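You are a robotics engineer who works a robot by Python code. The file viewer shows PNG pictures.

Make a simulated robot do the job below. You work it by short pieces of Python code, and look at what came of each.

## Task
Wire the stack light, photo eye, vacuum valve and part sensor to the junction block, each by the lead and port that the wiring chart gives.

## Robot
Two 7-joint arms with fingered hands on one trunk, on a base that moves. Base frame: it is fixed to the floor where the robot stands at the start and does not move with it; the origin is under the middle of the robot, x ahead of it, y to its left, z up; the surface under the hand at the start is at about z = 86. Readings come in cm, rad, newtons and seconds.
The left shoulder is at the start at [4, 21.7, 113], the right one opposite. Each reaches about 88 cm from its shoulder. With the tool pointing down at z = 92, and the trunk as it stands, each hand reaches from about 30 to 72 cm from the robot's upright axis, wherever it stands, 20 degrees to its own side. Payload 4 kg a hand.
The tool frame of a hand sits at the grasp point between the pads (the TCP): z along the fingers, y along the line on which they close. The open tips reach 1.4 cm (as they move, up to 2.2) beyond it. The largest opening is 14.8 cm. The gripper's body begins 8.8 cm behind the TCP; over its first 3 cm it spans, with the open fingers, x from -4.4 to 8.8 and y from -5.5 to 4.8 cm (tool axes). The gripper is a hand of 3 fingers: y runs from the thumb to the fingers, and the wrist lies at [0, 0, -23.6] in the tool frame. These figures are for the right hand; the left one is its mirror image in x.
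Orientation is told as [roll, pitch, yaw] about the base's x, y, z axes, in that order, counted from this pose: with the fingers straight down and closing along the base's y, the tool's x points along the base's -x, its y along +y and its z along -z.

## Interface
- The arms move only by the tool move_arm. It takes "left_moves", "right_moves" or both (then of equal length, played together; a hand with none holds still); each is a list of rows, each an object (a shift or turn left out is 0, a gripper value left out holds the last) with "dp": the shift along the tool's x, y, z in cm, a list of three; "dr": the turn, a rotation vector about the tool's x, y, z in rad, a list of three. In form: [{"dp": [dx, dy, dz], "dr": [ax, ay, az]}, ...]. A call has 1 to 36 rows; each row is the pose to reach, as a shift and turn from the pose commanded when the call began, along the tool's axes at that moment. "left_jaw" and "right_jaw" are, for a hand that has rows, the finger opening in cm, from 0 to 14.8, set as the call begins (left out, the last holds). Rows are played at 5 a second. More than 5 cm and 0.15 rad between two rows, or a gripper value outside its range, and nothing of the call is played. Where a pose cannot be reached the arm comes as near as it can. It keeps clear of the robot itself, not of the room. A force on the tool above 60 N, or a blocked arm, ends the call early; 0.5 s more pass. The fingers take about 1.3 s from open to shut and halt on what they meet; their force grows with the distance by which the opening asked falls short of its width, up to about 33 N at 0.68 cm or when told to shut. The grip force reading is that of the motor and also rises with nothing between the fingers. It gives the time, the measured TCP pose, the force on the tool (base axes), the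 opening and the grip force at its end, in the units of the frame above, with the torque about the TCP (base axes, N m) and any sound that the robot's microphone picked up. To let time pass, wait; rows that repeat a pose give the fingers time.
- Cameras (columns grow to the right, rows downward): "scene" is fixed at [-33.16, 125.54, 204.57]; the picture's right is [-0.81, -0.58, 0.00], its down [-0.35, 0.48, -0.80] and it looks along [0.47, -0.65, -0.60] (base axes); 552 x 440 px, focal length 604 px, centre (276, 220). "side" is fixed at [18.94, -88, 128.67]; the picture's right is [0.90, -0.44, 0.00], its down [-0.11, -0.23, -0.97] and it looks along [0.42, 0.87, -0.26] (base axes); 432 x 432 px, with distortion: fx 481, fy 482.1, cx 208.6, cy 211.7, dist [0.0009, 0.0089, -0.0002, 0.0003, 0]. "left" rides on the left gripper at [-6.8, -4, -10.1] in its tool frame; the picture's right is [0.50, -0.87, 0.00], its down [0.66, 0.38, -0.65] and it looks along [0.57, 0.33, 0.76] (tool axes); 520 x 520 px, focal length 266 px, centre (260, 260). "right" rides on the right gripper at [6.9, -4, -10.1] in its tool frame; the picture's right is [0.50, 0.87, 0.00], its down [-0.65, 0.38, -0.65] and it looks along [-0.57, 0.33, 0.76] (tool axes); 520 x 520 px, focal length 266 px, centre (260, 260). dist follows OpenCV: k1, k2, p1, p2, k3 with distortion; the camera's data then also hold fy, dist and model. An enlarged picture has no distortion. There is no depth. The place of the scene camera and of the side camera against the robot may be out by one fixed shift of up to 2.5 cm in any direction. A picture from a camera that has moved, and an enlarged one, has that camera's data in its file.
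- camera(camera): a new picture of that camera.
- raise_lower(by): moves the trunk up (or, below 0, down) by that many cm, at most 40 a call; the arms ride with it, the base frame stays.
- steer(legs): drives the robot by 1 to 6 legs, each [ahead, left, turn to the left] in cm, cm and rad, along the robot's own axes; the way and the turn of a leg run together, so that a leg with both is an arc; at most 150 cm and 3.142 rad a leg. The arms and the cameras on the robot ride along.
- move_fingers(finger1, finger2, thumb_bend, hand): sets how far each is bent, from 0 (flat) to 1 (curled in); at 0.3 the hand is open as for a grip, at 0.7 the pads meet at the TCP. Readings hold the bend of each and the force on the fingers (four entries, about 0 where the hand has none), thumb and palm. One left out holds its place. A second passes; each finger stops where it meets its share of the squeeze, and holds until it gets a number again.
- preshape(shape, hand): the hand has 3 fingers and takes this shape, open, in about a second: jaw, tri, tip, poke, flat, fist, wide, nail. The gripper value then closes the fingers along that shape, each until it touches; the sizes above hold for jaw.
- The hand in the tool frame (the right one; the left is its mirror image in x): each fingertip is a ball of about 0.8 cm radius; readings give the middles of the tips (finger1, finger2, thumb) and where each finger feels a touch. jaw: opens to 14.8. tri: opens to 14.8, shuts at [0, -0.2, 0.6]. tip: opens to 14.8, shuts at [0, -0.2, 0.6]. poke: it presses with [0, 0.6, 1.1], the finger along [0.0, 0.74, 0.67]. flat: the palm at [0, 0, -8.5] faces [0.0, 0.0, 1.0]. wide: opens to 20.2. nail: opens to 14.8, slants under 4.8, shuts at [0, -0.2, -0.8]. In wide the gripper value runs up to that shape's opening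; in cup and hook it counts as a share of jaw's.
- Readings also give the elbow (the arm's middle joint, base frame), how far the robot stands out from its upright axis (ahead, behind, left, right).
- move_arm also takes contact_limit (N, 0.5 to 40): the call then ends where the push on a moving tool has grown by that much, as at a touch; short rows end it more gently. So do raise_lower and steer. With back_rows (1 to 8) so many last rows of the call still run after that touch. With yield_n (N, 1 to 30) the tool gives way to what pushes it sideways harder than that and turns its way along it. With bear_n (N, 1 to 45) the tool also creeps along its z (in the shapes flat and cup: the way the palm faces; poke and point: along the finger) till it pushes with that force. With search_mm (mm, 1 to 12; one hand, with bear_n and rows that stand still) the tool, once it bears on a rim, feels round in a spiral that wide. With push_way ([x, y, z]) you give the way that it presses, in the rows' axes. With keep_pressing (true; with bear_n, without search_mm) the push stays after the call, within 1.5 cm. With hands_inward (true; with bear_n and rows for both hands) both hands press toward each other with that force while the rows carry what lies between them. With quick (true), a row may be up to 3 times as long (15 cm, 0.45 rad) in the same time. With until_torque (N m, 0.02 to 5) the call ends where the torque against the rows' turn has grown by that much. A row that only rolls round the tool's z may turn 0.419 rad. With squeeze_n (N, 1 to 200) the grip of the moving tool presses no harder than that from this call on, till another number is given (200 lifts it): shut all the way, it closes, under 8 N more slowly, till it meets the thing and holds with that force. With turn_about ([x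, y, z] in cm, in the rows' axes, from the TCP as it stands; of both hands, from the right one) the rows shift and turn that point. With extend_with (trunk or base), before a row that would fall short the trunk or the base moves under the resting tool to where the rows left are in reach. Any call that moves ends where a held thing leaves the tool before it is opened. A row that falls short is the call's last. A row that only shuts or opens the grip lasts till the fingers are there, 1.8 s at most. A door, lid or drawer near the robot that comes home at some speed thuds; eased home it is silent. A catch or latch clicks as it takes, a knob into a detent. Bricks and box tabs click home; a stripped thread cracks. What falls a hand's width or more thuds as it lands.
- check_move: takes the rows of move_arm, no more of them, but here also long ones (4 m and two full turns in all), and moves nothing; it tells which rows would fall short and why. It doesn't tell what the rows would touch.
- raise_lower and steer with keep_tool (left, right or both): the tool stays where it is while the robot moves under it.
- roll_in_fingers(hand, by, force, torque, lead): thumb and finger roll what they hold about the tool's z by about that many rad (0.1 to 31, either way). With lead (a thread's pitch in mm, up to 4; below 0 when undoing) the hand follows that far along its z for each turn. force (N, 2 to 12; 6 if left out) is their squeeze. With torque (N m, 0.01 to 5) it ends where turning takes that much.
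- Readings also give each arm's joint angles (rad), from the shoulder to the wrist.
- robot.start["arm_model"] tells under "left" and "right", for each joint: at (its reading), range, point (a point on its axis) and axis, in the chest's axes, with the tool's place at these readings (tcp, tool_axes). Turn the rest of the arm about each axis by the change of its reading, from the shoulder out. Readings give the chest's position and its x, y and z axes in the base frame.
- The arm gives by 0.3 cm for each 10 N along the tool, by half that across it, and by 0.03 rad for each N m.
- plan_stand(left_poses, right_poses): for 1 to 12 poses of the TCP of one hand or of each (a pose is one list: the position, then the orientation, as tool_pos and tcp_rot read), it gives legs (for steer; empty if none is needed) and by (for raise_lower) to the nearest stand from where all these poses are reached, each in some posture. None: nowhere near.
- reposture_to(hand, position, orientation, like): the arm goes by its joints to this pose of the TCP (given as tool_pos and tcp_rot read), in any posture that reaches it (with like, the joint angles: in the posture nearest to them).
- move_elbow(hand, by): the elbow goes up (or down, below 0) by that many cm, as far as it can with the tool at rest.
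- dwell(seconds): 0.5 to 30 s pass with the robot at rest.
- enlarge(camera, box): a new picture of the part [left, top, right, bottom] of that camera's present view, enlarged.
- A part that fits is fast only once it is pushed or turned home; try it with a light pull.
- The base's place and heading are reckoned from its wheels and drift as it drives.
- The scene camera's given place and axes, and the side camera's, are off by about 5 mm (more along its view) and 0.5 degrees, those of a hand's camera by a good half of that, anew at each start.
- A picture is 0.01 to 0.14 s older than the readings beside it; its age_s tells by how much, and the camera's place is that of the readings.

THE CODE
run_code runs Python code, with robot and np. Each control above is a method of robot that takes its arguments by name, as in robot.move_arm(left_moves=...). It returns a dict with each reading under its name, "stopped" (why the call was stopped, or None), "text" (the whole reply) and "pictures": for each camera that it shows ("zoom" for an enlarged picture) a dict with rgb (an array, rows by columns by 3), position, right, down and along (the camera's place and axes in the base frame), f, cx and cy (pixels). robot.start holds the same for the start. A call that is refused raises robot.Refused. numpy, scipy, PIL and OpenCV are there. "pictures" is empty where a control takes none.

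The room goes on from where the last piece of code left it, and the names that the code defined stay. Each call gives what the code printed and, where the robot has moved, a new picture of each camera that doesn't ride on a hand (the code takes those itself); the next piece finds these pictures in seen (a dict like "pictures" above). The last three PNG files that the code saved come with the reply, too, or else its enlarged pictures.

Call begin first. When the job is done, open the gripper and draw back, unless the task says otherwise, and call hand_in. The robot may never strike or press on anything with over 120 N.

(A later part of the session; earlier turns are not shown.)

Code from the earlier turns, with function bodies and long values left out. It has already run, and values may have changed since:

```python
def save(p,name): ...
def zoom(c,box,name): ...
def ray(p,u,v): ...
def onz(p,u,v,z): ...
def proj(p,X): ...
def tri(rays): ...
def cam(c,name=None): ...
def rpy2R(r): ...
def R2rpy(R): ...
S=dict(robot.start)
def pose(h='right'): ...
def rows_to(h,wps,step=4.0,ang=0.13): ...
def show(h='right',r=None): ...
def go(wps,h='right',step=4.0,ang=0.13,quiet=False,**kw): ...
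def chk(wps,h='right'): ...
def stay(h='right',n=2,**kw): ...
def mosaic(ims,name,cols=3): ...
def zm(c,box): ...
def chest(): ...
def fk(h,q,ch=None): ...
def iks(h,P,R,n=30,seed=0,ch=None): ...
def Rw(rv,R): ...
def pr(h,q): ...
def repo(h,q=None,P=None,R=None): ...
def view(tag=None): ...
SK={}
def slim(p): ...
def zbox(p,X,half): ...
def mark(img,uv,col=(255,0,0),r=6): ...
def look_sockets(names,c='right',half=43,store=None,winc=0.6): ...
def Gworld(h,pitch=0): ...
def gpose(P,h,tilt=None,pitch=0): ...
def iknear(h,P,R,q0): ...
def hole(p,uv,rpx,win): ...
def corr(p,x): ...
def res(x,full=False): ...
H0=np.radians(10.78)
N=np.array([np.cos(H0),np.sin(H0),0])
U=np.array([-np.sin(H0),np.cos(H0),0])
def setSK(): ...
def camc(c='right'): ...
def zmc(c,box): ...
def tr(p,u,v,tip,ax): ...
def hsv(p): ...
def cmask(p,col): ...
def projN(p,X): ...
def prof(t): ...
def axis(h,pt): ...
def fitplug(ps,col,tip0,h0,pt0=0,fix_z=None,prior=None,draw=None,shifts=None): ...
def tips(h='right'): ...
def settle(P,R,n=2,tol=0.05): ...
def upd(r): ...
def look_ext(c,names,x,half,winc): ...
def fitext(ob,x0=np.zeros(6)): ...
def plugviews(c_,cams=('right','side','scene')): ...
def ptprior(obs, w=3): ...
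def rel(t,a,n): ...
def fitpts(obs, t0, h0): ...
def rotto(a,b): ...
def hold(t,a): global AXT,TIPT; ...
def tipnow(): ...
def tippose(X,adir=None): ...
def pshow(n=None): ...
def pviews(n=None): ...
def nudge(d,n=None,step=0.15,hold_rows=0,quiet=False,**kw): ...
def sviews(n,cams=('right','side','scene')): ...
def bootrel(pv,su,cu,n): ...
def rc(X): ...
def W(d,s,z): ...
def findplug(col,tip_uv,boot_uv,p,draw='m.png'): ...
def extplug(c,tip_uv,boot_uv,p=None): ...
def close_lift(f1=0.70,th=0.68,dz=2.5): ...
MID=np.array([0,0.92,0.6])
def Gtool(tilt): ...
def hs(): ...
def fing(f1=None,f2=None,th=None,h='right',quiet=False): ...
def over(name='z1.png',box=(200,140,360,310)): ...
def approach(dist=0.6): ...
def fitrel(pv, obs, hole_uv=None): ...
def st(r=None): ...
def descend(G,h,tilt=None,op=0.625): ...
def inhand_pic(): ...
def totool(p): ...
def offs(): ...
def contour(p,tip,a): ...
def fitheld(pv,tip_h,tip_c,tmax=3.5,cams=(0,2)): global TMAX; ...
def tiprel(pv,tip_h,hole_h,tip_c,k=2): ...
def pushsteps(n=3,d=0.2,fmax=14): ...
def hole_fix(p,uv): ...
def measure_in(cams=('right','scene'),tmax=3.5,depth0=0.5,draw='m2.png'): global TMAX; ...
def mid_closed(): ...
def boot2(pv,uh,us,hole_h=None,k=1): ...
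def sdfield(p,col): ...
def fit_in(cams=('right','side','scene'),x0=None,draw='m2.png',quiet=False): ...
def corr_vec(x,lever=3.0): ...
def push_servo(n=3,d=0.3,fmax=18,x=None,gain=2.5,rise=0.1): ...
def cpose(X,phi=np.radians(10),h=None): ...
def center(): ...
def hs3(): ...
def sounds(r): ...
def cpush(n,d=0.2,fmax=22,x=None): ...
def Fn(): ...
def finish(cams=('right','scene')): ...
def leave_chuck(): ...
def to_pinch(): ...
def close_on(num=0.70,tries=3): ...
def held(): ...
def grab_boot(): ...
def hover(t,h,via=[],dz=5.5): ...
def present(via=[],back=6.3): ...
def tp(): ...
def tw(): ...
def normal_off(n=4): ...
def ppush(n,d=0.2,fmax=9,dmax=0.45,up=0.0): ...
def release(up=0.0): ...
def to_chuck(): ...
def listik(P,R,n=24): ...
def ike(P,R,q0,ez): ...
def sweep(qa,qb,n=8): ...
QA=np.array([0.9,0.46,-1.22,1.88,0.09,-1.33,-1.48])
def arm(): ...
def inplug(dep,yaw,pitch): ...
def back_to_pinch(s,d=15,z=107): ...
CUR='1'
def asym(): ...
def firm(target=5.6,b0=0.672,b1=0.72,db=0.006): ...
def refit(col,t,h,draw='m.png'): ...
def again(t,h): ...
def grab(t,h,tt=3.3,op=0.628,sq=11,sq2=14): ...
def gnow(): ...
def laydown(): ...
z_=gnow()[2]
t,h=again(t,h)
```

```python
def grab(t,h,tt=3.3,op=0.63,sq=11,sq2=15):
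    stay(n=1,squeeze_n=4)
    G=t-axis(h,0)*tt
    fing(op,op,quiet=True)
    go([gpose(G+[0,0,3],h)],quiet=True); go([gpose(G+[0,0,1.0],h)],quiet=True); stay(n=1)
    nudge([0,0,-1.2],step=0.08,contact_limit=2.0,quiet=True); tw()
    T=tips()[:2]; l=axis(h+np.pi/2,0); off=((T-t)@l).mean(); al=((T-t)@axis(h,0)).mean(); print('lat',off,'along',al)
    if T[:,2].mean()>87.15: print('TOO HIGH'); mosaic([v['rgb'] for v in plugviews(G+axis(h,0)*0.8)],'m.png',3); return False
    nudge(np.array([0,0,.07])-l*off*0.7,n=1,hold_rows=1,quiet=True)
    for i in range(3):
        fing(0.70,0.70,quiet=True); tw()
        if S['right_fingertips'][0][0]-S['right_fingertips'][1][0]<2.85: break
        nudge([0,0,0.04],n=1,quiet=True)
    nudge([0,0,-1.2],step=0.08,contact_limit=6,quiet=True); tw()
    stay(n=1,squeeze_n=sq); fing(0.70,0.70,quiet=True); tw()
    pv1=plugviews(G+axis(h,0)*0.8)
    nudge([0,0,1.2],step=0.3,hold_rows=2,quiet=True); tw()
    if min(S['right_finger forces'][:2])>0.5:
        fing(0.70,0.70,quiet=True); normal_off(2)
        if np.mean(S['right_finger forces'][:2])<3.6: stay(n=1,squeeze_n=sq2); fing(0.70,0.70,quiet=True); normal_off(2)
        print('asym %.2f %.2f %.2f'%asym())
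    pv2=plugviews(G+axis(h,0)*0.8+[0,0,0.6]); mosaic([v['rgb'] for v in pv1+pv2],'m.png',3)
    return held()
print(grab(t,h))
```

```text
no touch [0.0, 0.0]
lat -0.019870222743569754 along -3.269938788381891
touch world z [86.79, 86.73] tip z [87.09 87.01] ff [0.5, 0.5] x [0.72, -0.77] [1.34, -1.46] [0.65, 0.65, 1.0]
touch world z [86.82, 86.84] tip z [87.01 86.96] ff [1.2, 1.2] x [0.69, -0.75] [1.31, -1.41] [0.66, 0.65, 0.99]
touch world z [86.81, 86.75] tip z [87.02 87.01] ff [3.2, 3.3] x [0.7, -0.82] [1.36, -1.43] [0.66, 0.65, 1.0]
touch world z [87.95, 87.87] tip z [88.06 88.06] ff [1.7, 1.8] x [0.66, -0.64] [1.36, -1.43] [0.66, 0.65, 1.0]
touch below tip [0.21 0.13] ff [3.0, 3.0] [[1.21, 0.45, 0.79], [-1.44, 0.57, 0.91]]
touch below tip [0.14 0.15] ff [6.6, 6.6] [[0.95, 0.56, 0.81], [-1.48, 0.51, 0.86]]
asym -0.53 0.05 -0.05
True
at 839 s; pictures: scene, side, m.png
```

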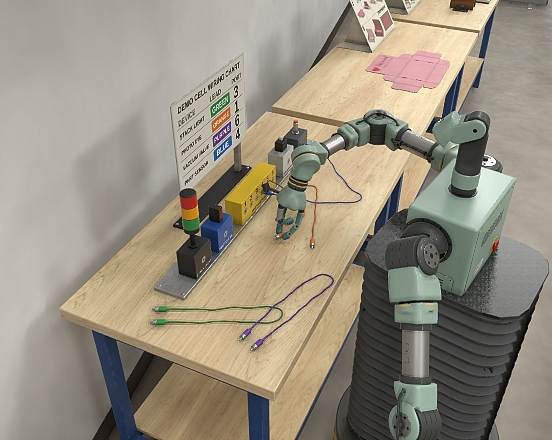

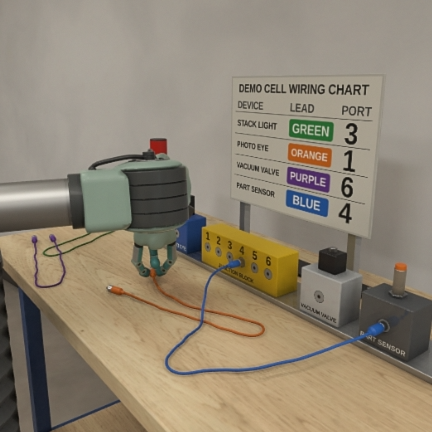

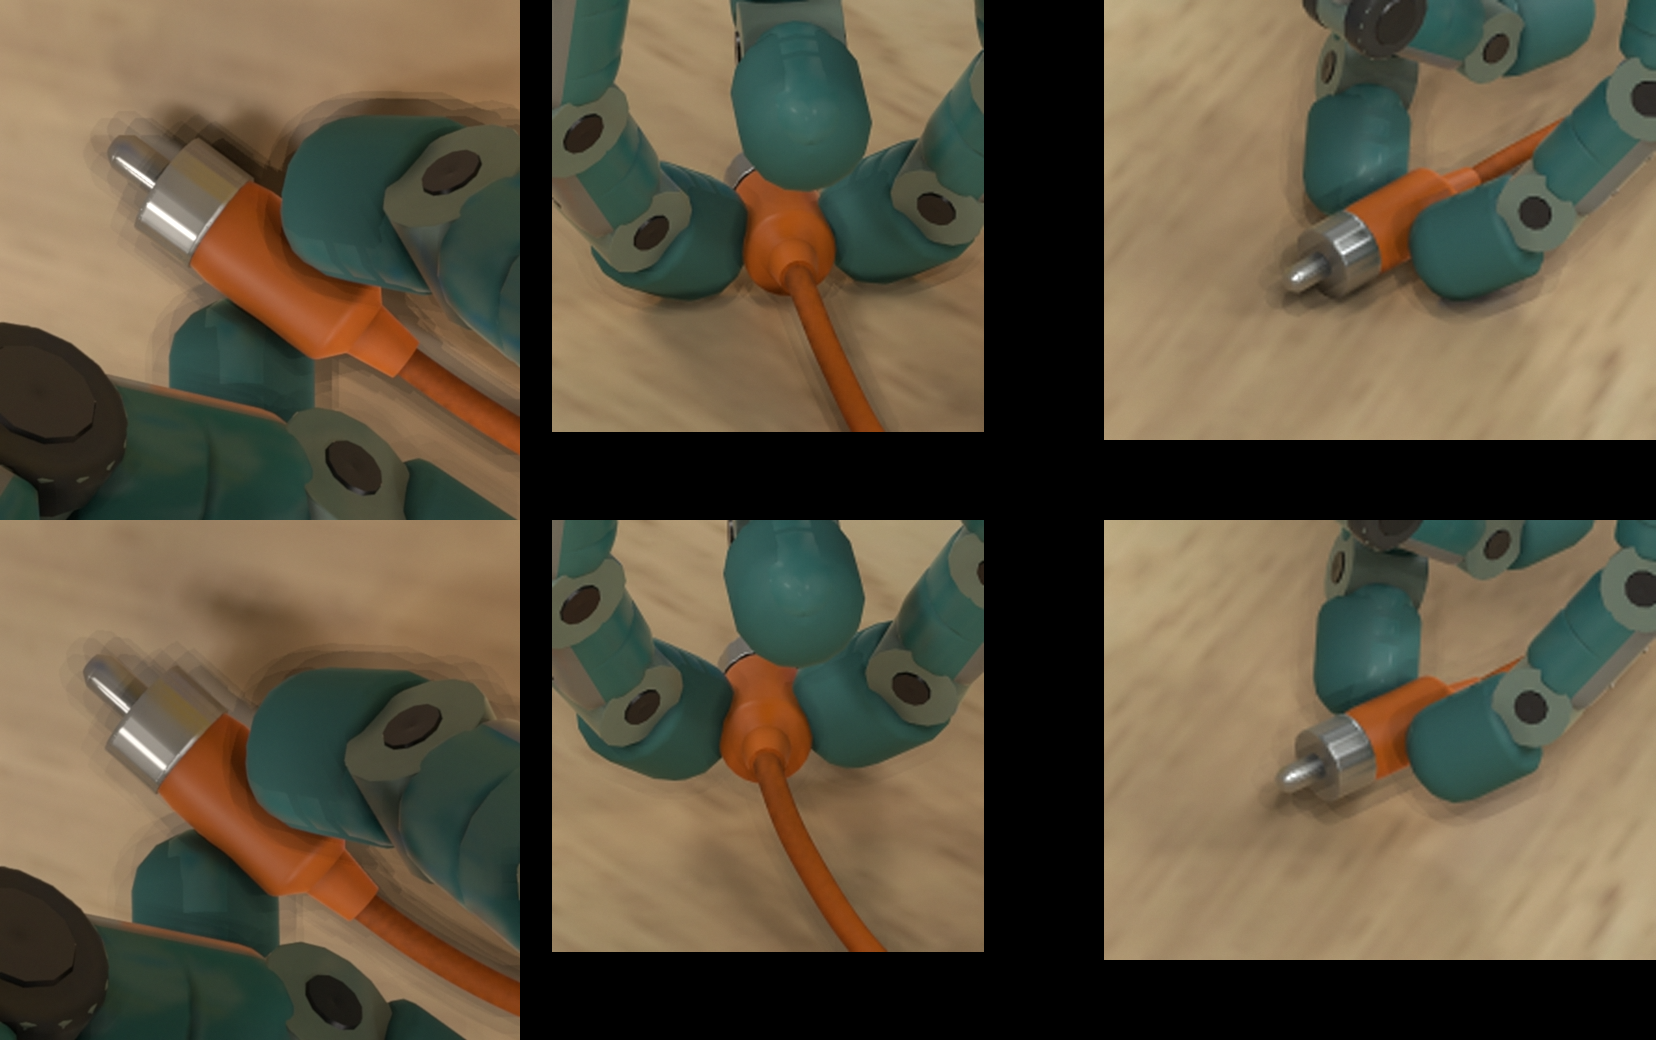

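```python
nudge([0,0,2.0],step=0.7,quiet=True); tw()
pv=present(); normal_off(2); print(asym())
```

```text
touch world z [89.85, 89.83] tip z [90.01 89.99] ff [6.6, 6.7] x [0.47, -0.9] [0.95, -1.48] [0.67, 0.65, 1.0]
right pos [60.16, 5.79, 92.68] rot [-0.419, -0.002, 1.757] F [0.1, 0.3, 0.0] w 3.76 g 6.2 stop None t 843.5
bend [0.67, 0.65, 1.0] tips [[0.95, 0.56, 0.81], [-1.48, 0.51, 0.86]] ff [6.7, 6.6] 0.0 touch [[0.42, 0.73, 0.96], [-0.92, 0.6, 1.0], None] F [0.26, -0.01, -0.16] z [91.7  91.68]
touch below tip [0.12 0.16] ff [6.5, 6.6] [[0.95, 0.56, 0.81], [-1.48, 0.51, 0.86]]
(np.float64(-0.53), np.float64(0.050000000000000044), np.float64(-0.04999999999999993))
at 845 s; pictures: scene, side, m.png
```

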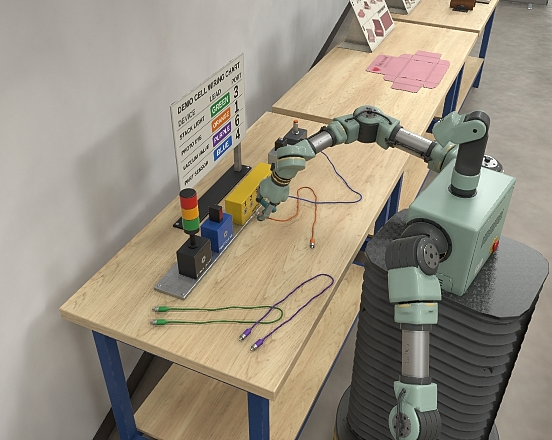

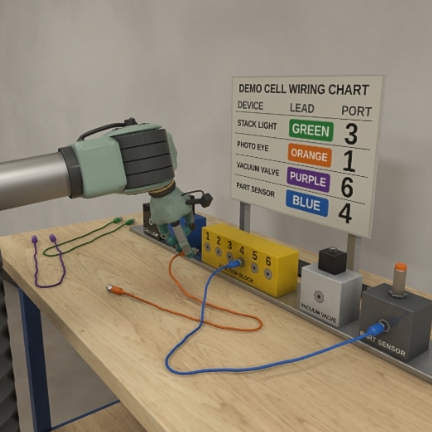

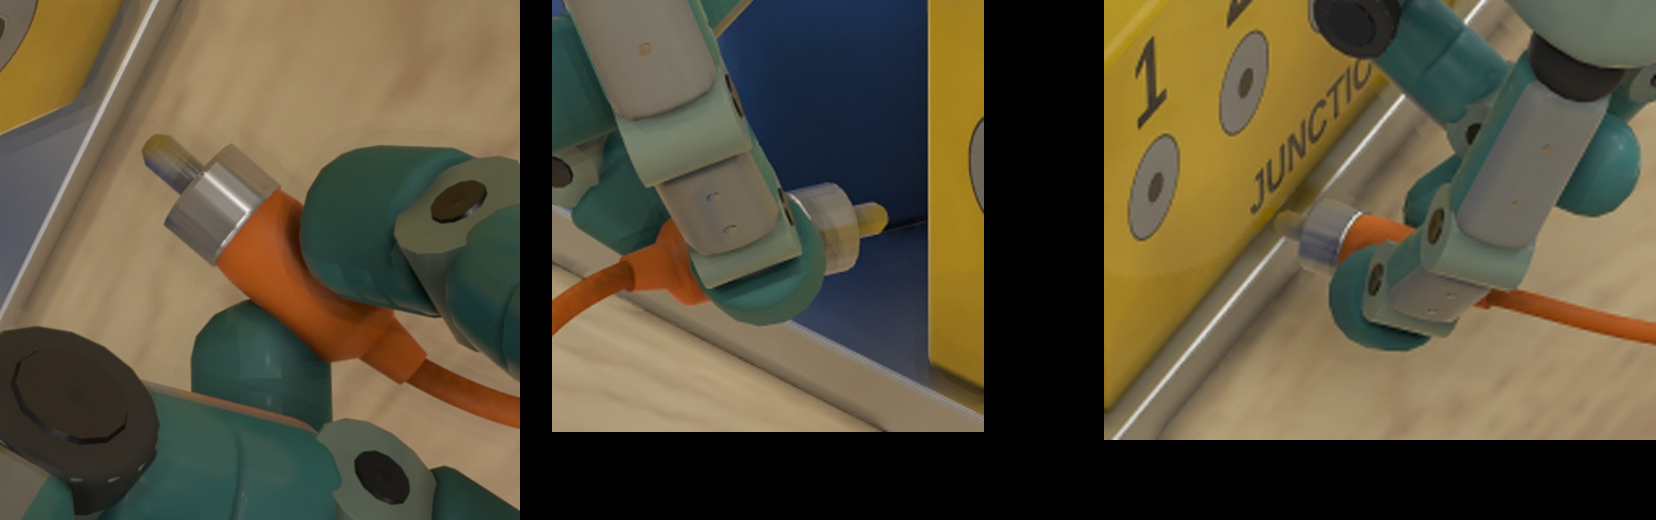

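```python
P,R=pose()
t,a=fitpts([(pv[0],0,147,141),(pv[0],4.95,415,368),(pv[1],0,336,214),(pv[1],4.95,76,276),(pv[2],0,171,220),(pv[2],4.95,386,297)],P+R@MID+N*3,H0)
rel(t,a,CUR); hold(t,a); pv=approach(0.6)
```

```text
res [-0.04  0.04 -0.05  0.03  0.    0.05  0.04  0.05  0.04 -0.02  0.02 -0.02]
tip rel 1: ahead -2.62 left -0.24 up -0.12 | yaw err -4.1 pitch 1.6
in hand [ 0.1  -2.19  2.41] [ 0.07 -0.92  0.38]
tip rel 1: ahead -0.63 left -0.01 up 0.06 | yaw err -0.0 pitch 0.2
bend [0.67, 0.65, 1.0] tips [[0.95, 0.56, 0.81], [-1.48, 0.51, 0.86]] ff [6.6, 6.5] 0.0 touch [[0.39, 0.69, 0.91], [-0.9, 0.61, 0.96], None] F [0.11, -0.01, -0.09] z [91.95 91.92]
at 848 s; pictures: scene, side, m.png
```

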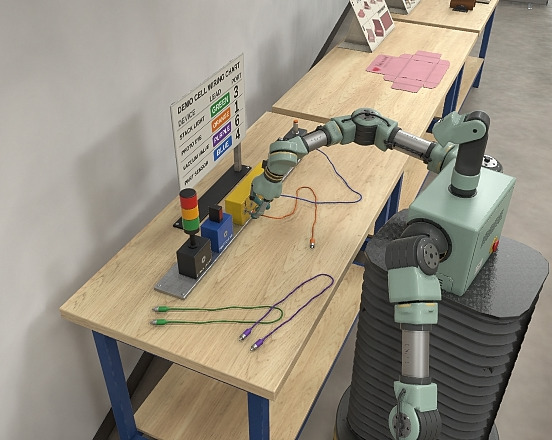

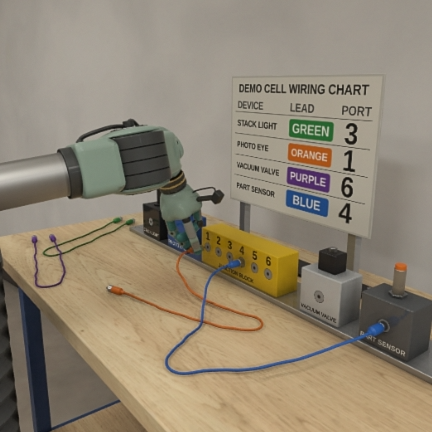

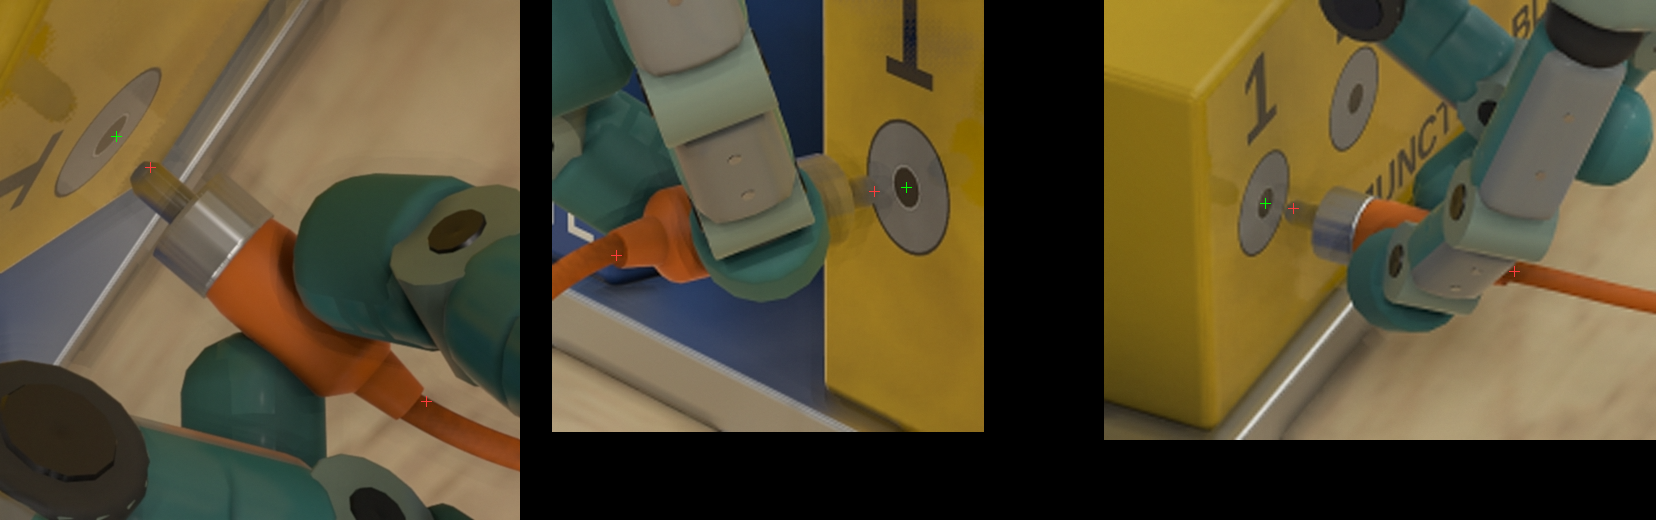

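```python
def start_in(X):
    t,a=tipnow(); hold(X,a)
    nudge(SK[CUR]-N*0.15-X,n=3,hold_rows=1)
    pv,ims0=pviews(CUR)
    nudge(N*0.25,n=2,hold_rows=2)
    if -Fn()<2.5: nudge(N*0.2,n=2,hold_rows=2)
    tw(); pv,ims=pviews(CUR); mosaic(ims0+ims,'m.png',3); return fit_in()
X=tiprel(pv,(137,168),(110,134),(182,211))
x,_=start_in(X)
```

```text
tip ahead -0.55 left 0.12 up 0.05 [0.02 0.02]
in hand [-0.02 -2.27  2.46] [ 0.07 -0.92  0.38]
tip -0.16 0.13 0.11 | F n,u,z 0.0 -0.5 -0.2 | fing [6.6, 6.6] [[0.95, 0.56, 0.81], [-1.48, 0.51, 0.86]] |  []
tip 0.15 -0.03 0.09 | F n,u,z 0.0 -0.0 0.3 | fing [6.7, 6.5] [[0.95, 0.56, 0.81], [-1.48, 0.51, 0.86]] |  []
tip 0.38 0.05 -0.03 | F n,u,z -2.2 0.3 0.2 | fing [6.7, 6.7] [[0.87, 0.64, 0.79], [-1.42, 0.54, 0.93]] |  []
touch world z [91.76, 91.56] tip z [91.86 91.78] ff [6.7, 6.7] x [0.4, -0.97] [0.87, -1.42] [0.67, 0.64, 1.0]
IN depth 0.09 yaw -0.6 pitch 0.3  (cam shift -0.01 -0.00, inliers 69/135)
at 850 s; pictures: scene, side, m.png, m2.png
```

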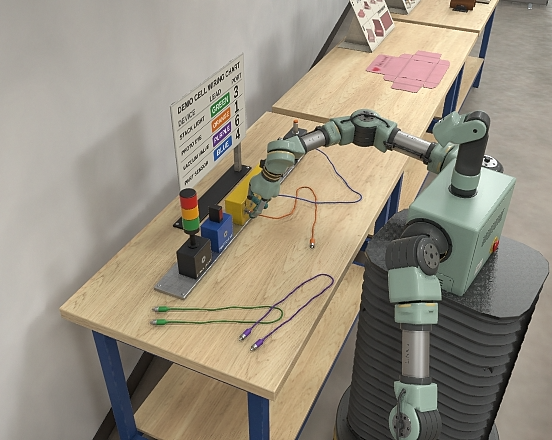

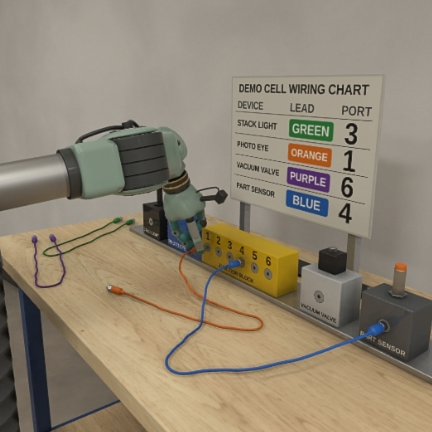

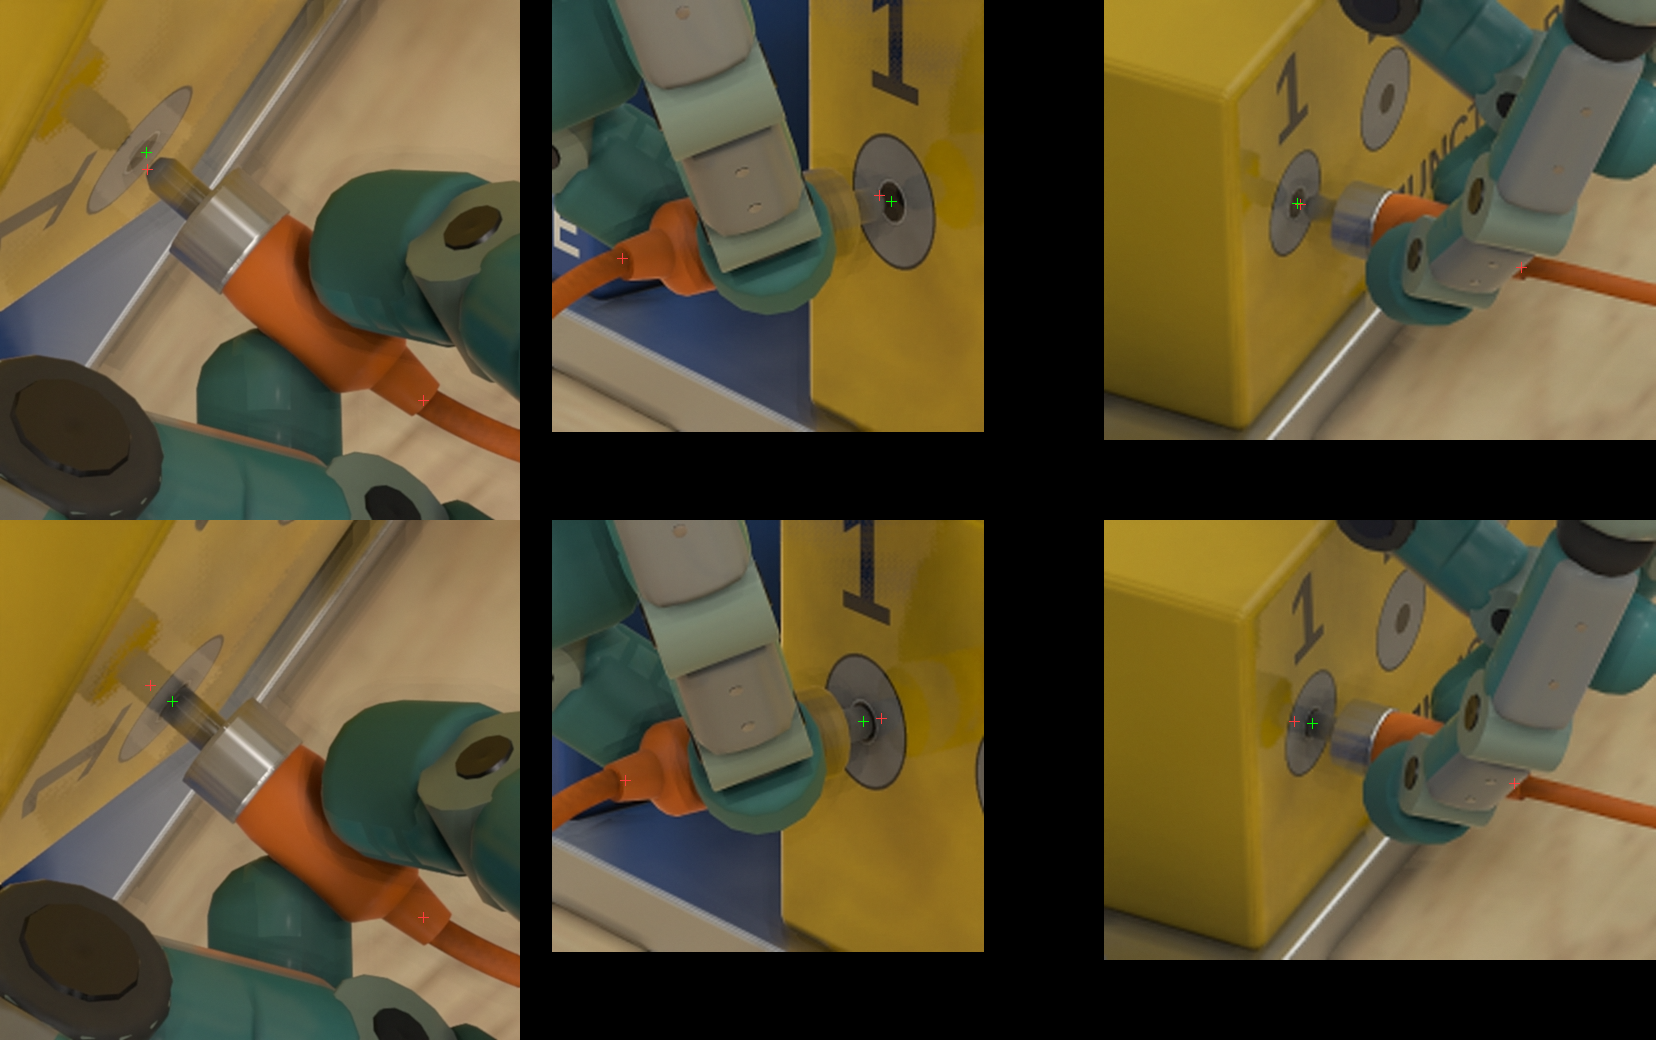

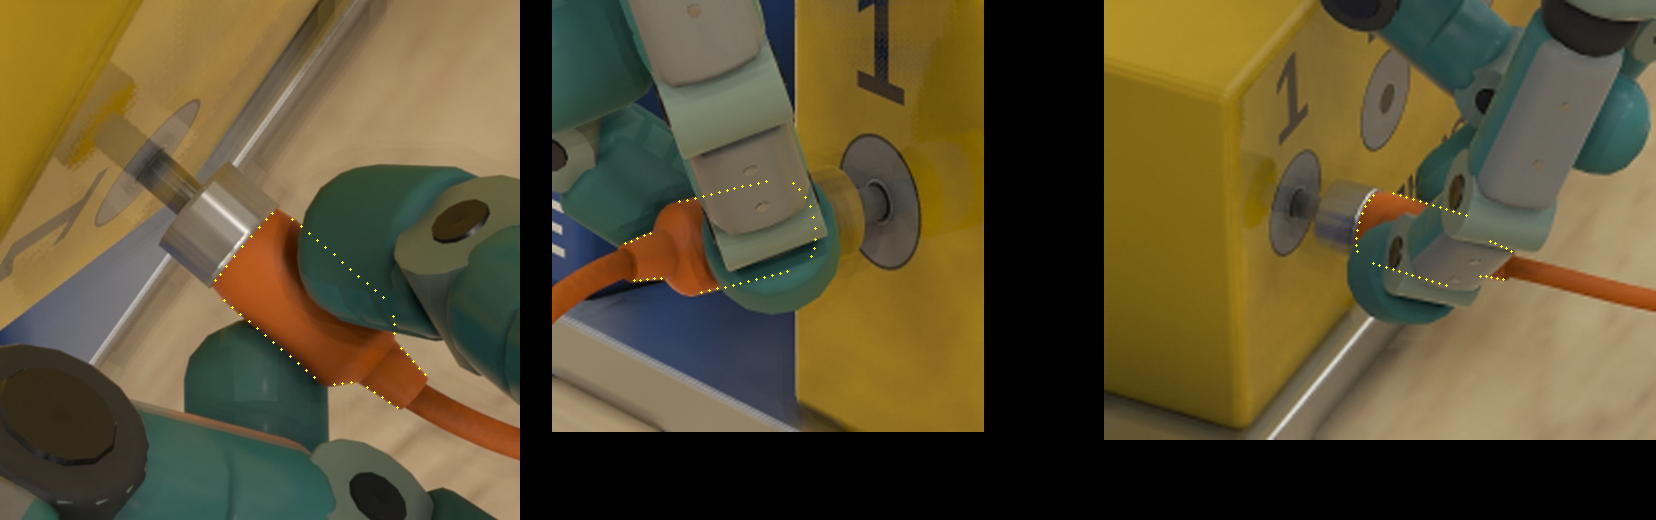

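```python
x=ppush(6,0.2,fmax=8.2,dmax=0.42)
```

```text
tip 0.51 0.01 0.03 | F n,u,z -3.3 -0.1 0.7 | fing [6.9, 6.8] [[0.93, 0.82, 0.76], [-1.42, 0.54, 0.93]] |  []
touch world z [91.73, 91.64] tip z [91.88 91.84] ff [6.9, 6.8] x [0.39, -1.09] [0.93, -1.42] [0.67, 0.64, 1.0]
IN depth 0.15 yaw -1.2 pitch 0.7  (cam shift 0.15 -0.04, inliers 68/135)
tip 0.62 0.14 -0.03 | F n,u,z -4.7 0.0 0.5 | fing [6.9, 7.2] [[0.95, 0.88, 0.8], [-1.59, 0.66, 0.88]] |  []
touch world z [91.7, 91.66] tip z [91.78 91.78] ff [6.9, 7.2] x [0.34, -0.97] [0.95, -1.59] [0.67, 0.64, 1.0]
IN depth 0.23 yaw -1.9 pitch 0.9  (cam shift 0.08 0.13, inliers 71/135)
tip 0.68 0.22 -0.09 | F n,u,z -5.9 0.2 0.4 | fing [7.1, 7.3] [[0.79, 0.95, 0.8], [-1.57, 0.85, 0.91]] |  []
touch world z [91.43, 91.51] tip z [91.69 91.62] ff [7.1, 7.3] x [0.31, -1.03] [0.79, -1.57] [0.67, 0.63, 1.0]
IN depth 0.26 yaw -2.0 pitch 2.6  (cam shift 0.04 0.02, inliers 71/135)
tip 0.77 0.03 -0.07 | F n,u,z -6.7 0.1 0.7 | fing [7.3, 7.2] [[0.79, 0.95, 0.8], [-1.57, 0.85, 0.91]] |  []
touch world z [91.53, 91.52] tip z [91.71 91.64] ff [7.3, 7.2] x [0.32, -1.17] [0.79, -1.57] [0.67, 0.63, 1.0]
IN depth 0.33 yaw -2.9 pitch 3.9  (cam shift -0.05 0.05, inliers 72/135)
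tip 0.98 0.16 -0.03 | F n,u,z -8.0 -0.1 0.6 | fing [7.4, 7.3] [[0.84, 1.09, 0.84], [-1.64, 0.84, 1.09]] |  []
touch world z [91.53, 91.56] tip z [91.66 91.52] ff [7.4, 7.3] x [0.26, -1.08] [0.84, -1.64] [0.67, 0.63, 1.0]
IN depth 0.35 yaw -3.5 pitch 3.7  (cam shift 0.11 0.01, inliers 70/135)
tip 1.29 0.04 0.05 | F n,u,z -8.9 0.6 0.9 | fing [7.6, 7.4] [[0.8, 1.26, 0.77], [-1.64, 0.84, 1.09]] |  []
touch world z [91.53, 91.58] tip z [91.75 91.61] ff [7.6, 7.4] x [0.22, -0.99] [0.8, -1.64] [0.66, 0.63, 1.0]
IN depth 0.36 yaw -3.5 pitch 5.3  (cam shift 0.01 0.03, inliers 71/135)
at 856 s; pictures: scene, side, m2.png
```

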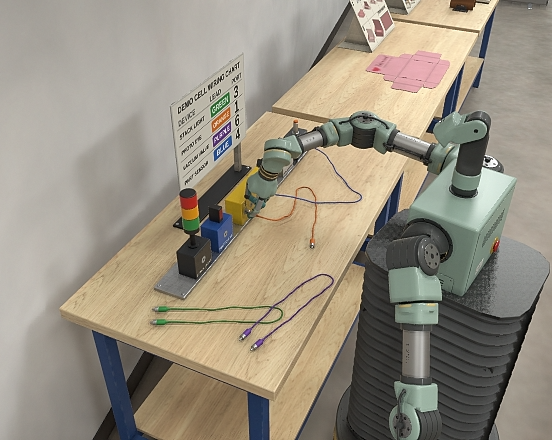

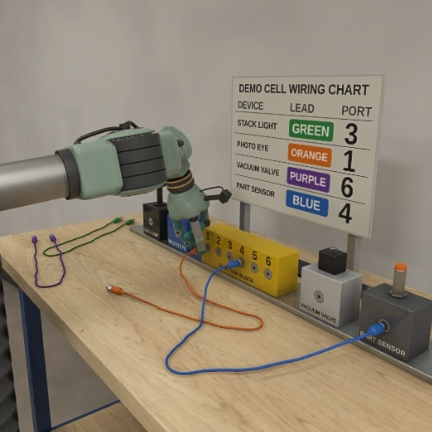

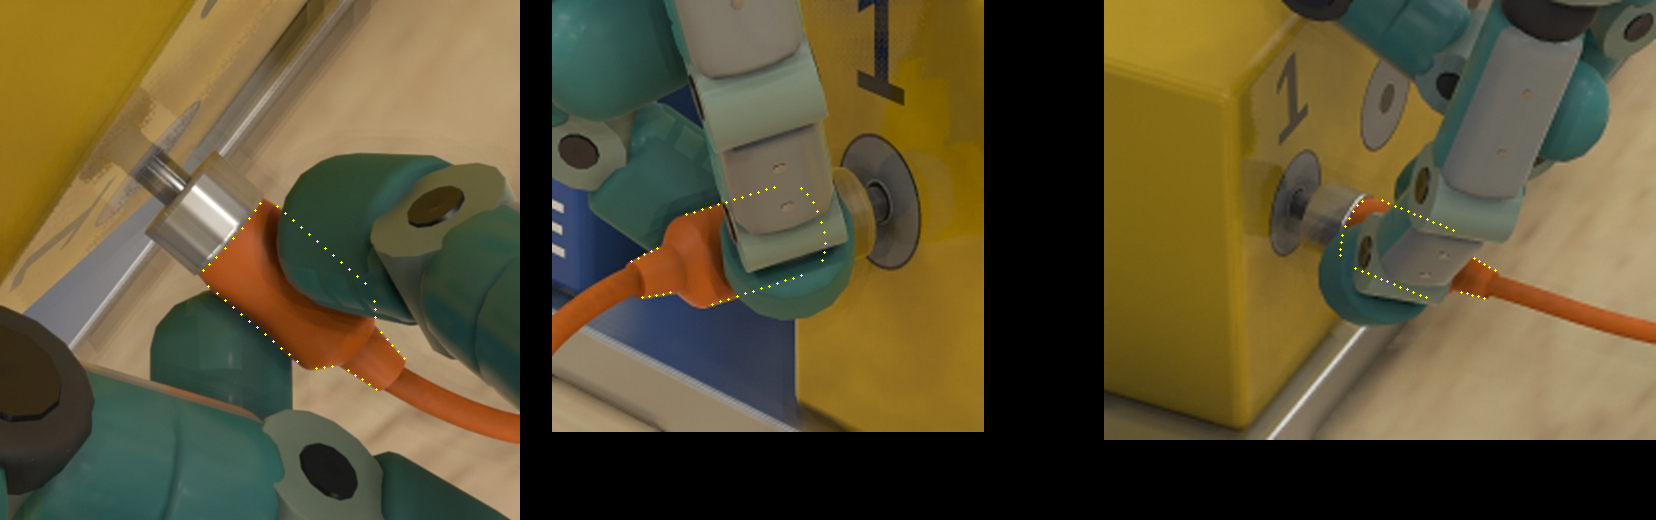

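```python
nudge(corr_vec(x,2.8)+N*0.08,n=2,hold_rows=2); tw(); x,_=fit_in(draw=None)
if held():
    x,(t,a)=release()
```

```text
tip 1.38 0.04 0.20 | F n,u,z -8.5 0.7 0.3 | fing [6.5, 7.4] [[0.76, 1.27, 0.83], [-1.59, 0.85, 0.99]] |  []
touch world z [91.73, 91.72] tip z [91.85 91.87] ff [6.5, 7.4] x [0.18, -1.1] [0.76, -1.59] [0.66, 0.63, 1.0]
IN depth 0.39 yaw -1.5 pitch 2.3  (cam shift -0.02 -0.01, inliers 70/135)
tip 1.15 -0.13 0.19 | F n,u,z -5.3 0.6 -0.1 | fing [5.5, 6.3] [[0.79, 1.13, 0.8], [-1.53, 0.81, 1.05]] |  []
tip 1.12 -0.10 0.33 | F n,u,z -2.4 0.7 -0.5 | fing [5.6, 5.9] [[0.78, 0.95, 0.84], [-1.57, 0.7, 0.9]] |  []
IN depth 0.41 yaw 0.6 pitch -0.5  (cam shift 0.10 0.06, inliers 71/135)
no touch [0.0, 0.0]
bend [0.61, 0.61, 1.0] tips [[2.08, 1.25, 0.64], [-2.14, 1.2, 0.6]] ff [0.0, 0.0] 0.1 touch None F [-0.56, 0.03, -0.02] z [92.14 92.2 ]
IN depth 0.40 yaw 2.1 pitch 0.5  (cam shift 0.04 0.02, inliers 92/135)
at 861 s; pictures: scene, side, m2.png
```

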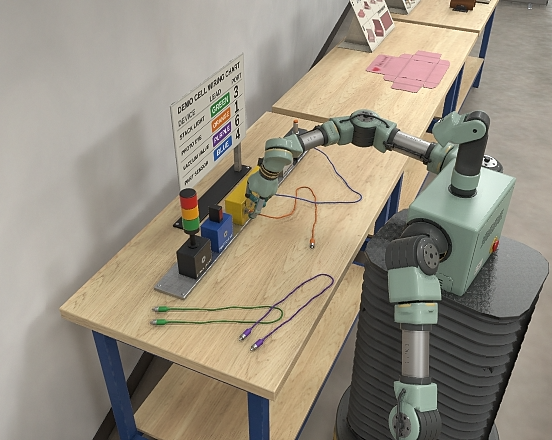

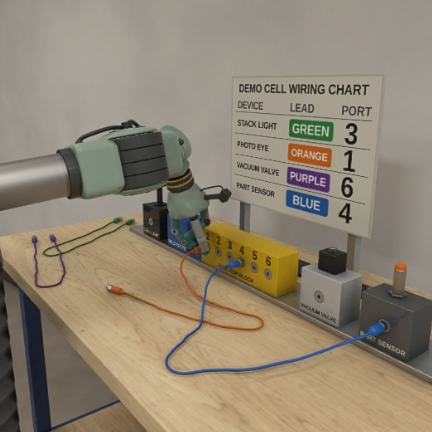

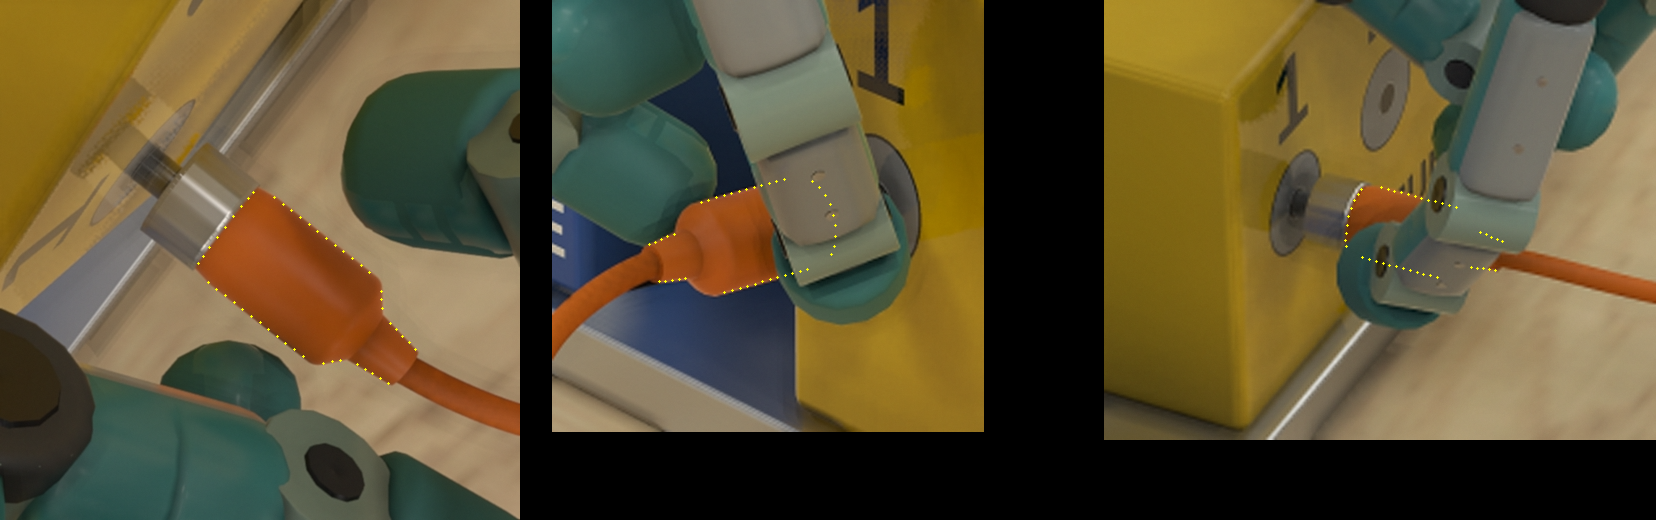

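```python
def to_level(s_sw):
    to_chuck()
    go([gpose(W(15,s_sw,107),H0)],step=3,ang=0.1,quiet=True)
    qc,e=ike(*cpose(W(11,s_sw,107)),QA,110); sweep(np.array(S['right_joint angles']),qc,4)
    repo('right',qc)
XIN=x.copy(); tin,ain=t.copy(),a.copy()
to_level(-2)
r=chk([cpose(SK[CUR]-N*5+[0,0,9]),cpose(SK[CUR]-N*3+[0,0,4]),cpose(SK[CUR]-N*2.0)])
if 'fall short' not in r['text']:
    go([cpose(SK[CUR]-N*5+[0,0,9])],step=2,ang=0.1,quiet=True); arm()
    go([cpose(SK[CUR]-N*3+[0,0,4])],step=1.5,ang=0.1,quiet=True,contact_limit=5); arm()
    p=camc(); mosaic([p['rgb'],zmc('scene',zbox(camc('scene'),SK[CUR]-N*7,30))['rgb']],'m.png',2)
```

```text
[0.61, 0.61, 0.6] [[2.28, 1.35, 0.67], [-2.22, 1.18, 0.65], [0.0, -2.58, 0.55]] 3.64
0.00 tcp [ 15.  -2. 108.] cam [ 15.  -9. 119.] wrist [ 24.  -2. 130.] elbow [ 39. -26. 128.]
0.25 tcp [ 22.  16. 109.] cam [ 16.   6. 115.] wrist [ 26.  -2. 124.] elbow [ 38. -27. 123.]
0.50 tcp [ 22.  21. 120.] cam [ 17.   9. 120.] wrist [ 28.  -2. 119.] elbow [ 37. -28. 119.]
0.75 tcp [ 12.  12. 120.] cam [ 16.  -1. 118.] wrist [ 31.  -2. 115.] elbow [ 37. -29. 114.]
1.00 tcp [ 12.  -2. 107.] cam [ 21.  -9. 113.] wrist [ 35.  -2. 111.] elbow [ 38. -30. 110.]
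right pos [56.37, -6.88, 107.12] rot [-1.396, 0.001, 1.758] F [0.7, 0.8, -0.2] w 3.69 g 0.1 stop None t 878.4
  q [1.536, 0.583, -1.59, 2.356, 0.75, -1.93, -0.937] elbow [35.9, -39.15, 111.58]
every row is in reach
right fingertips at the last pose, as now bent (base frame): [[63.9, 4.4, 90.2], [63.1, 8.8, 90.2], [64.2, 6.6, 94.0]]
q [1.405, 0.213, -1.655, 1.972, 0.597, -1.916, -0.908] elbow [ 31.6 -17.7 106.8] wrist [ 29.2  10.  104.8] F [0.1, 0.2, -0.9] None
q [1.367, 0.192, -1.754, 1.847, 0.461, -1.787, -0.874] elbow [ 31.5 -17.3 105.1] wrist [ 27.3  10.  100. ] F [0.5, 0.1, 0.6] None
at 883 s; pictures: scene, side, m.png
```

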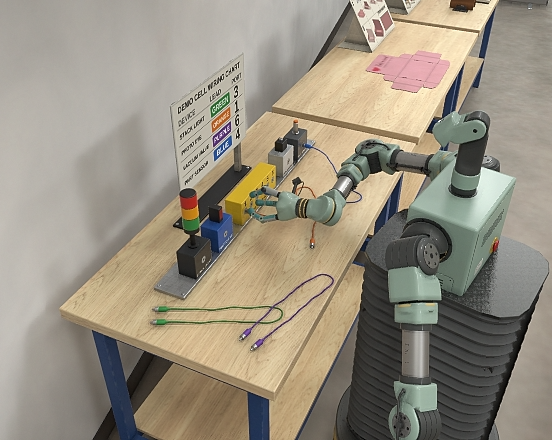

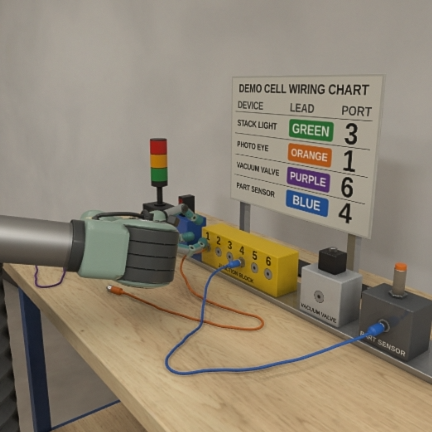

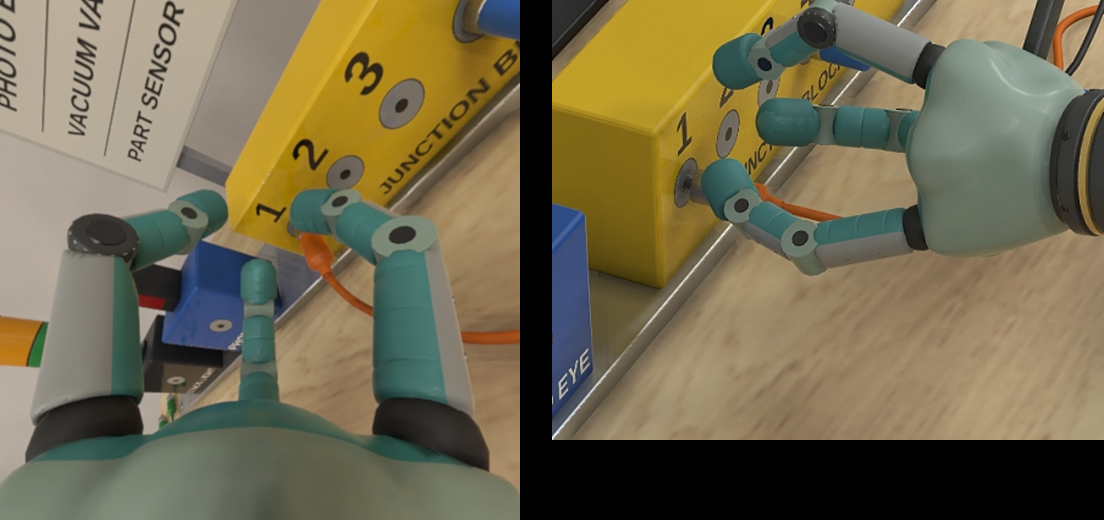

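```python
def chuck_down(t,a,cams=('right','scene')):
    go([cpose(SK[CUR]-N*2.8+[0,0,1.5])],step=1.0,quiet=True,contact_limit=3); arm()
    nudge((t-a*3.3)-center(),step=0.4,hold_rows=1,quiet=True,contact_limit=3); arm(); hs3()
    x,(t,a)=fit_in(cams=cams); print('centre off',np.round([(t-a*3.3-center())@v for v in (N,U,[0,0,1])],2)); return x,(t,a)
x,(t,a)=chuck_down(tin,ain)
```

```text
q [1.325, 0.182, -1.784, 1.805, 0.396, -1.756, -0.848] elbow [ 32.  -17.  103.3] wrist [27.2 10.1 97.4] F [0.0, 0.6, 0.3] None
q [1.302, 0.185, -1.803, 1.789, 0.358, -1.74, -0.836] elbow [ 32.3 -16.9 102.2] wrist [27.3  9.9 95.9] F [0.1, 0.2, 0.7] None
tips [[2.28, 1.35, 0.67], [-2.38, 1.4, 0.56], [0.0, -2.58, 0.55]] ff [0.0, 0.0, 0.0, 0.0, 0.0, 0.1] w 3.69 F nuz 0.1 0.2 0.7 T [-0.03, 0.0, -0.02]
IN depth 0.37 yaw 2.0 pitch 0.5  (cam shift 0.10 0.00, inliers 75/86)
centre off [0.01 0.13 0.15]
at 889 s; pictures: scene, side, m2.png
```

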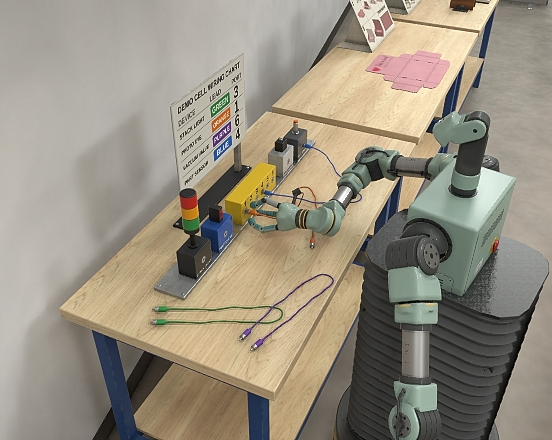

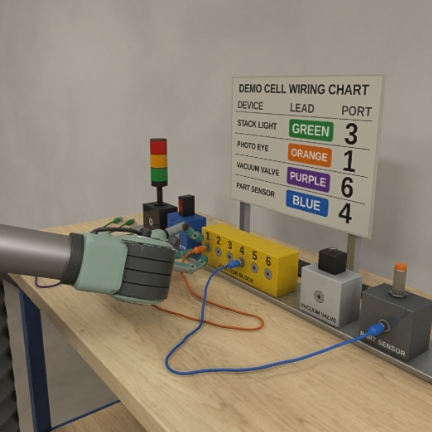

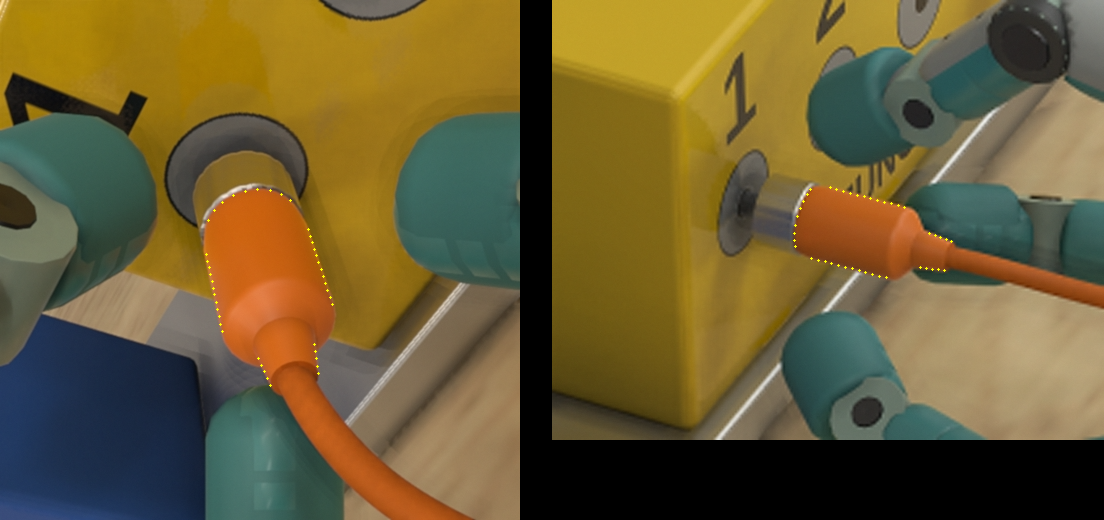

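```python
def home(t,a,cams=('right','scene')):
    d=(t-a*3.3)-center(); nudge(d*0.6,n=1,hold_rows=1,quiet=True)
    S.pop('heard',None)
    r=stay(n=4,right_jaw=0,squeeze_n=25); hs3()
    x,_=fit_in(cams=cams)
    for i in range(8):
        r=nudge(N*0.2+corr_vec(x,1.5),n=2,hold_rows=2,quiet=True); hs3(); print('  ',sounds(r))
        x,_=fit_in(cams=cams)
        if abs(Fn())>22 or S.get('stopped') or x[0]>0.8 or sounds(r): break
    if S.get('heard')=='snap': finish(cams); return True
    return False
ok=home(t,a); print(ok)
if ok: leave_chuck()
```

```text
tips [[1.03, 0.47, 0.55], [-1.08, 0.61, 0.61], [0.01, -1.13, 0.52]] ff [21.8, 23.8, 0.0, 0.0, 21.8, 0.0] w 0.96 F nuz 0.1 0.2 0.1 T [0.02, -0.03, 0.03]
IN depth 0.38 yaw 1.8 pitch 0.8  (cam shift -0.04 -0.00, inliers 38/86)
tips [[1.03, 0.47, 0.55], [-1.08, 0.61, 0.61], [0.01, -1.13, 0.52]] ff [22.9, 24.0, 0.0, 0.0, 21.8, 0.0] w 1.01 F nuz -1.8 -0.8 -0.6 T [0.0, 0.01, -0.01]
   []
IN depth 0.38 yaw 1.1 pitch 0.6  (cam shift -0.02 0.07, inliers 38/86)
tips [[1.03, 0.47, 0.55], [-1.08, 0.61, 0.61], [0.01, -1.13, 0.52]] ff [23.8, 24.4, 0.0, 0.0, 22.4, 0.1] w 1.02 F nuz -5.6 -1.4 0.0 T [-0.03, 0.04, -0.02]
   []
IN depth 0.39 yaw 0.7 pitch 0.5  (cam shift -0.02 0.07, inliers 37/86)
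tips [[1.07, 0.52, 0.5], [-1.09, 0.71, 0.57], [0.0, -1.12, 0.45]] ff [25.7, 25.0, 0.0, 0.0, 23.5, 0.0] w 1.03 F nuz -9.6 -2.1 0.1 T [-0.03, 0.02, -0.09]
   []
IN depth 0.42 yaw -0.9 pitch 1.2  (cam shift -0.03 -0.06, inliers 38/86)
tips [[1.07, 0.52, 0.5], [-1.09, 0.71, 0.57], [0.0, -1.12, 0.45]] ff [26.1, 25.3, 0.0, 0.0, 24.0, 0.0] w 1.03 F nuz -12.0 -1.9 0.2 T [-0.03, 0.02, -0.07]
   []
IN depth 0.46 yaw -1.1 pitch 1.3  (cam shift 0.01 -0.07, inliers 40/86)
tips [[1.07, 0.52, 0.5], [-1.09, 0.71, 0.57], [0.0, -1.12, 0.45]] ff [26.2, 25.6, 0.0, 0.1, 24.0, 0.1] w 1.03 F nuz -11.0 -1.5 -0.2 T [-0.02, 0.0, -0.03]
   ['heard: snap']
IN depth 0.78 yaw -0.6 pitch 1.5  (cam shift 0.04 -0.01, inliers 38/86)
tips [[1.07, 0.52, 0.5], [-1.09, 0.71, 0.57], [0.0, -1.12, 0.45]] ff [26.6, 25.7, 0.0, 0.0, 23.6, 0.0] w 1.03 F nuz -11.1 -2.0 -0.3 T [-0.04, 0.07, -0.05]
[]
tips [[1.05, 0.48, 0.62], [-1.09, 0.71, 0.57], [0.0, -1.12, 0.45]] ff [24.4, 25.0, 0.1, 0.1, 20.3, 0.1] w 1.04 F nuz 3.6 -0.1 -2.9 T [-0.02, 0.07, 0.02]
IN depth 0.93 yaw 0.9 pitch -0.8  (cam shift -0.06 -0.11, inliers 38/86)
tips [[2.23, 1.28, 0.51], [-2.28, 1.21, 0.55], [0.04, -2.57, 0.66]] ff [0.1, 0.0, 0.1, 0.0, 0.1, 0.0] w 3.7 F nuz 0.8 0.2 -0.9 T [-0.02, -0.02, -0.02]
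[]
IN depth 0.90 yaw 0.4 pitch -1.9  (cam shift 0.02 -0.04, inliers 74/86)
True
right pos [59.85, 5.78, 100.11] rot [-1.396, -0.007, 1.757] F [0.0, 0.2, 0.2] w 3.7 g 0.0 stop None t 907.6
at 908 s; pictures: scene, side, m2.png
```

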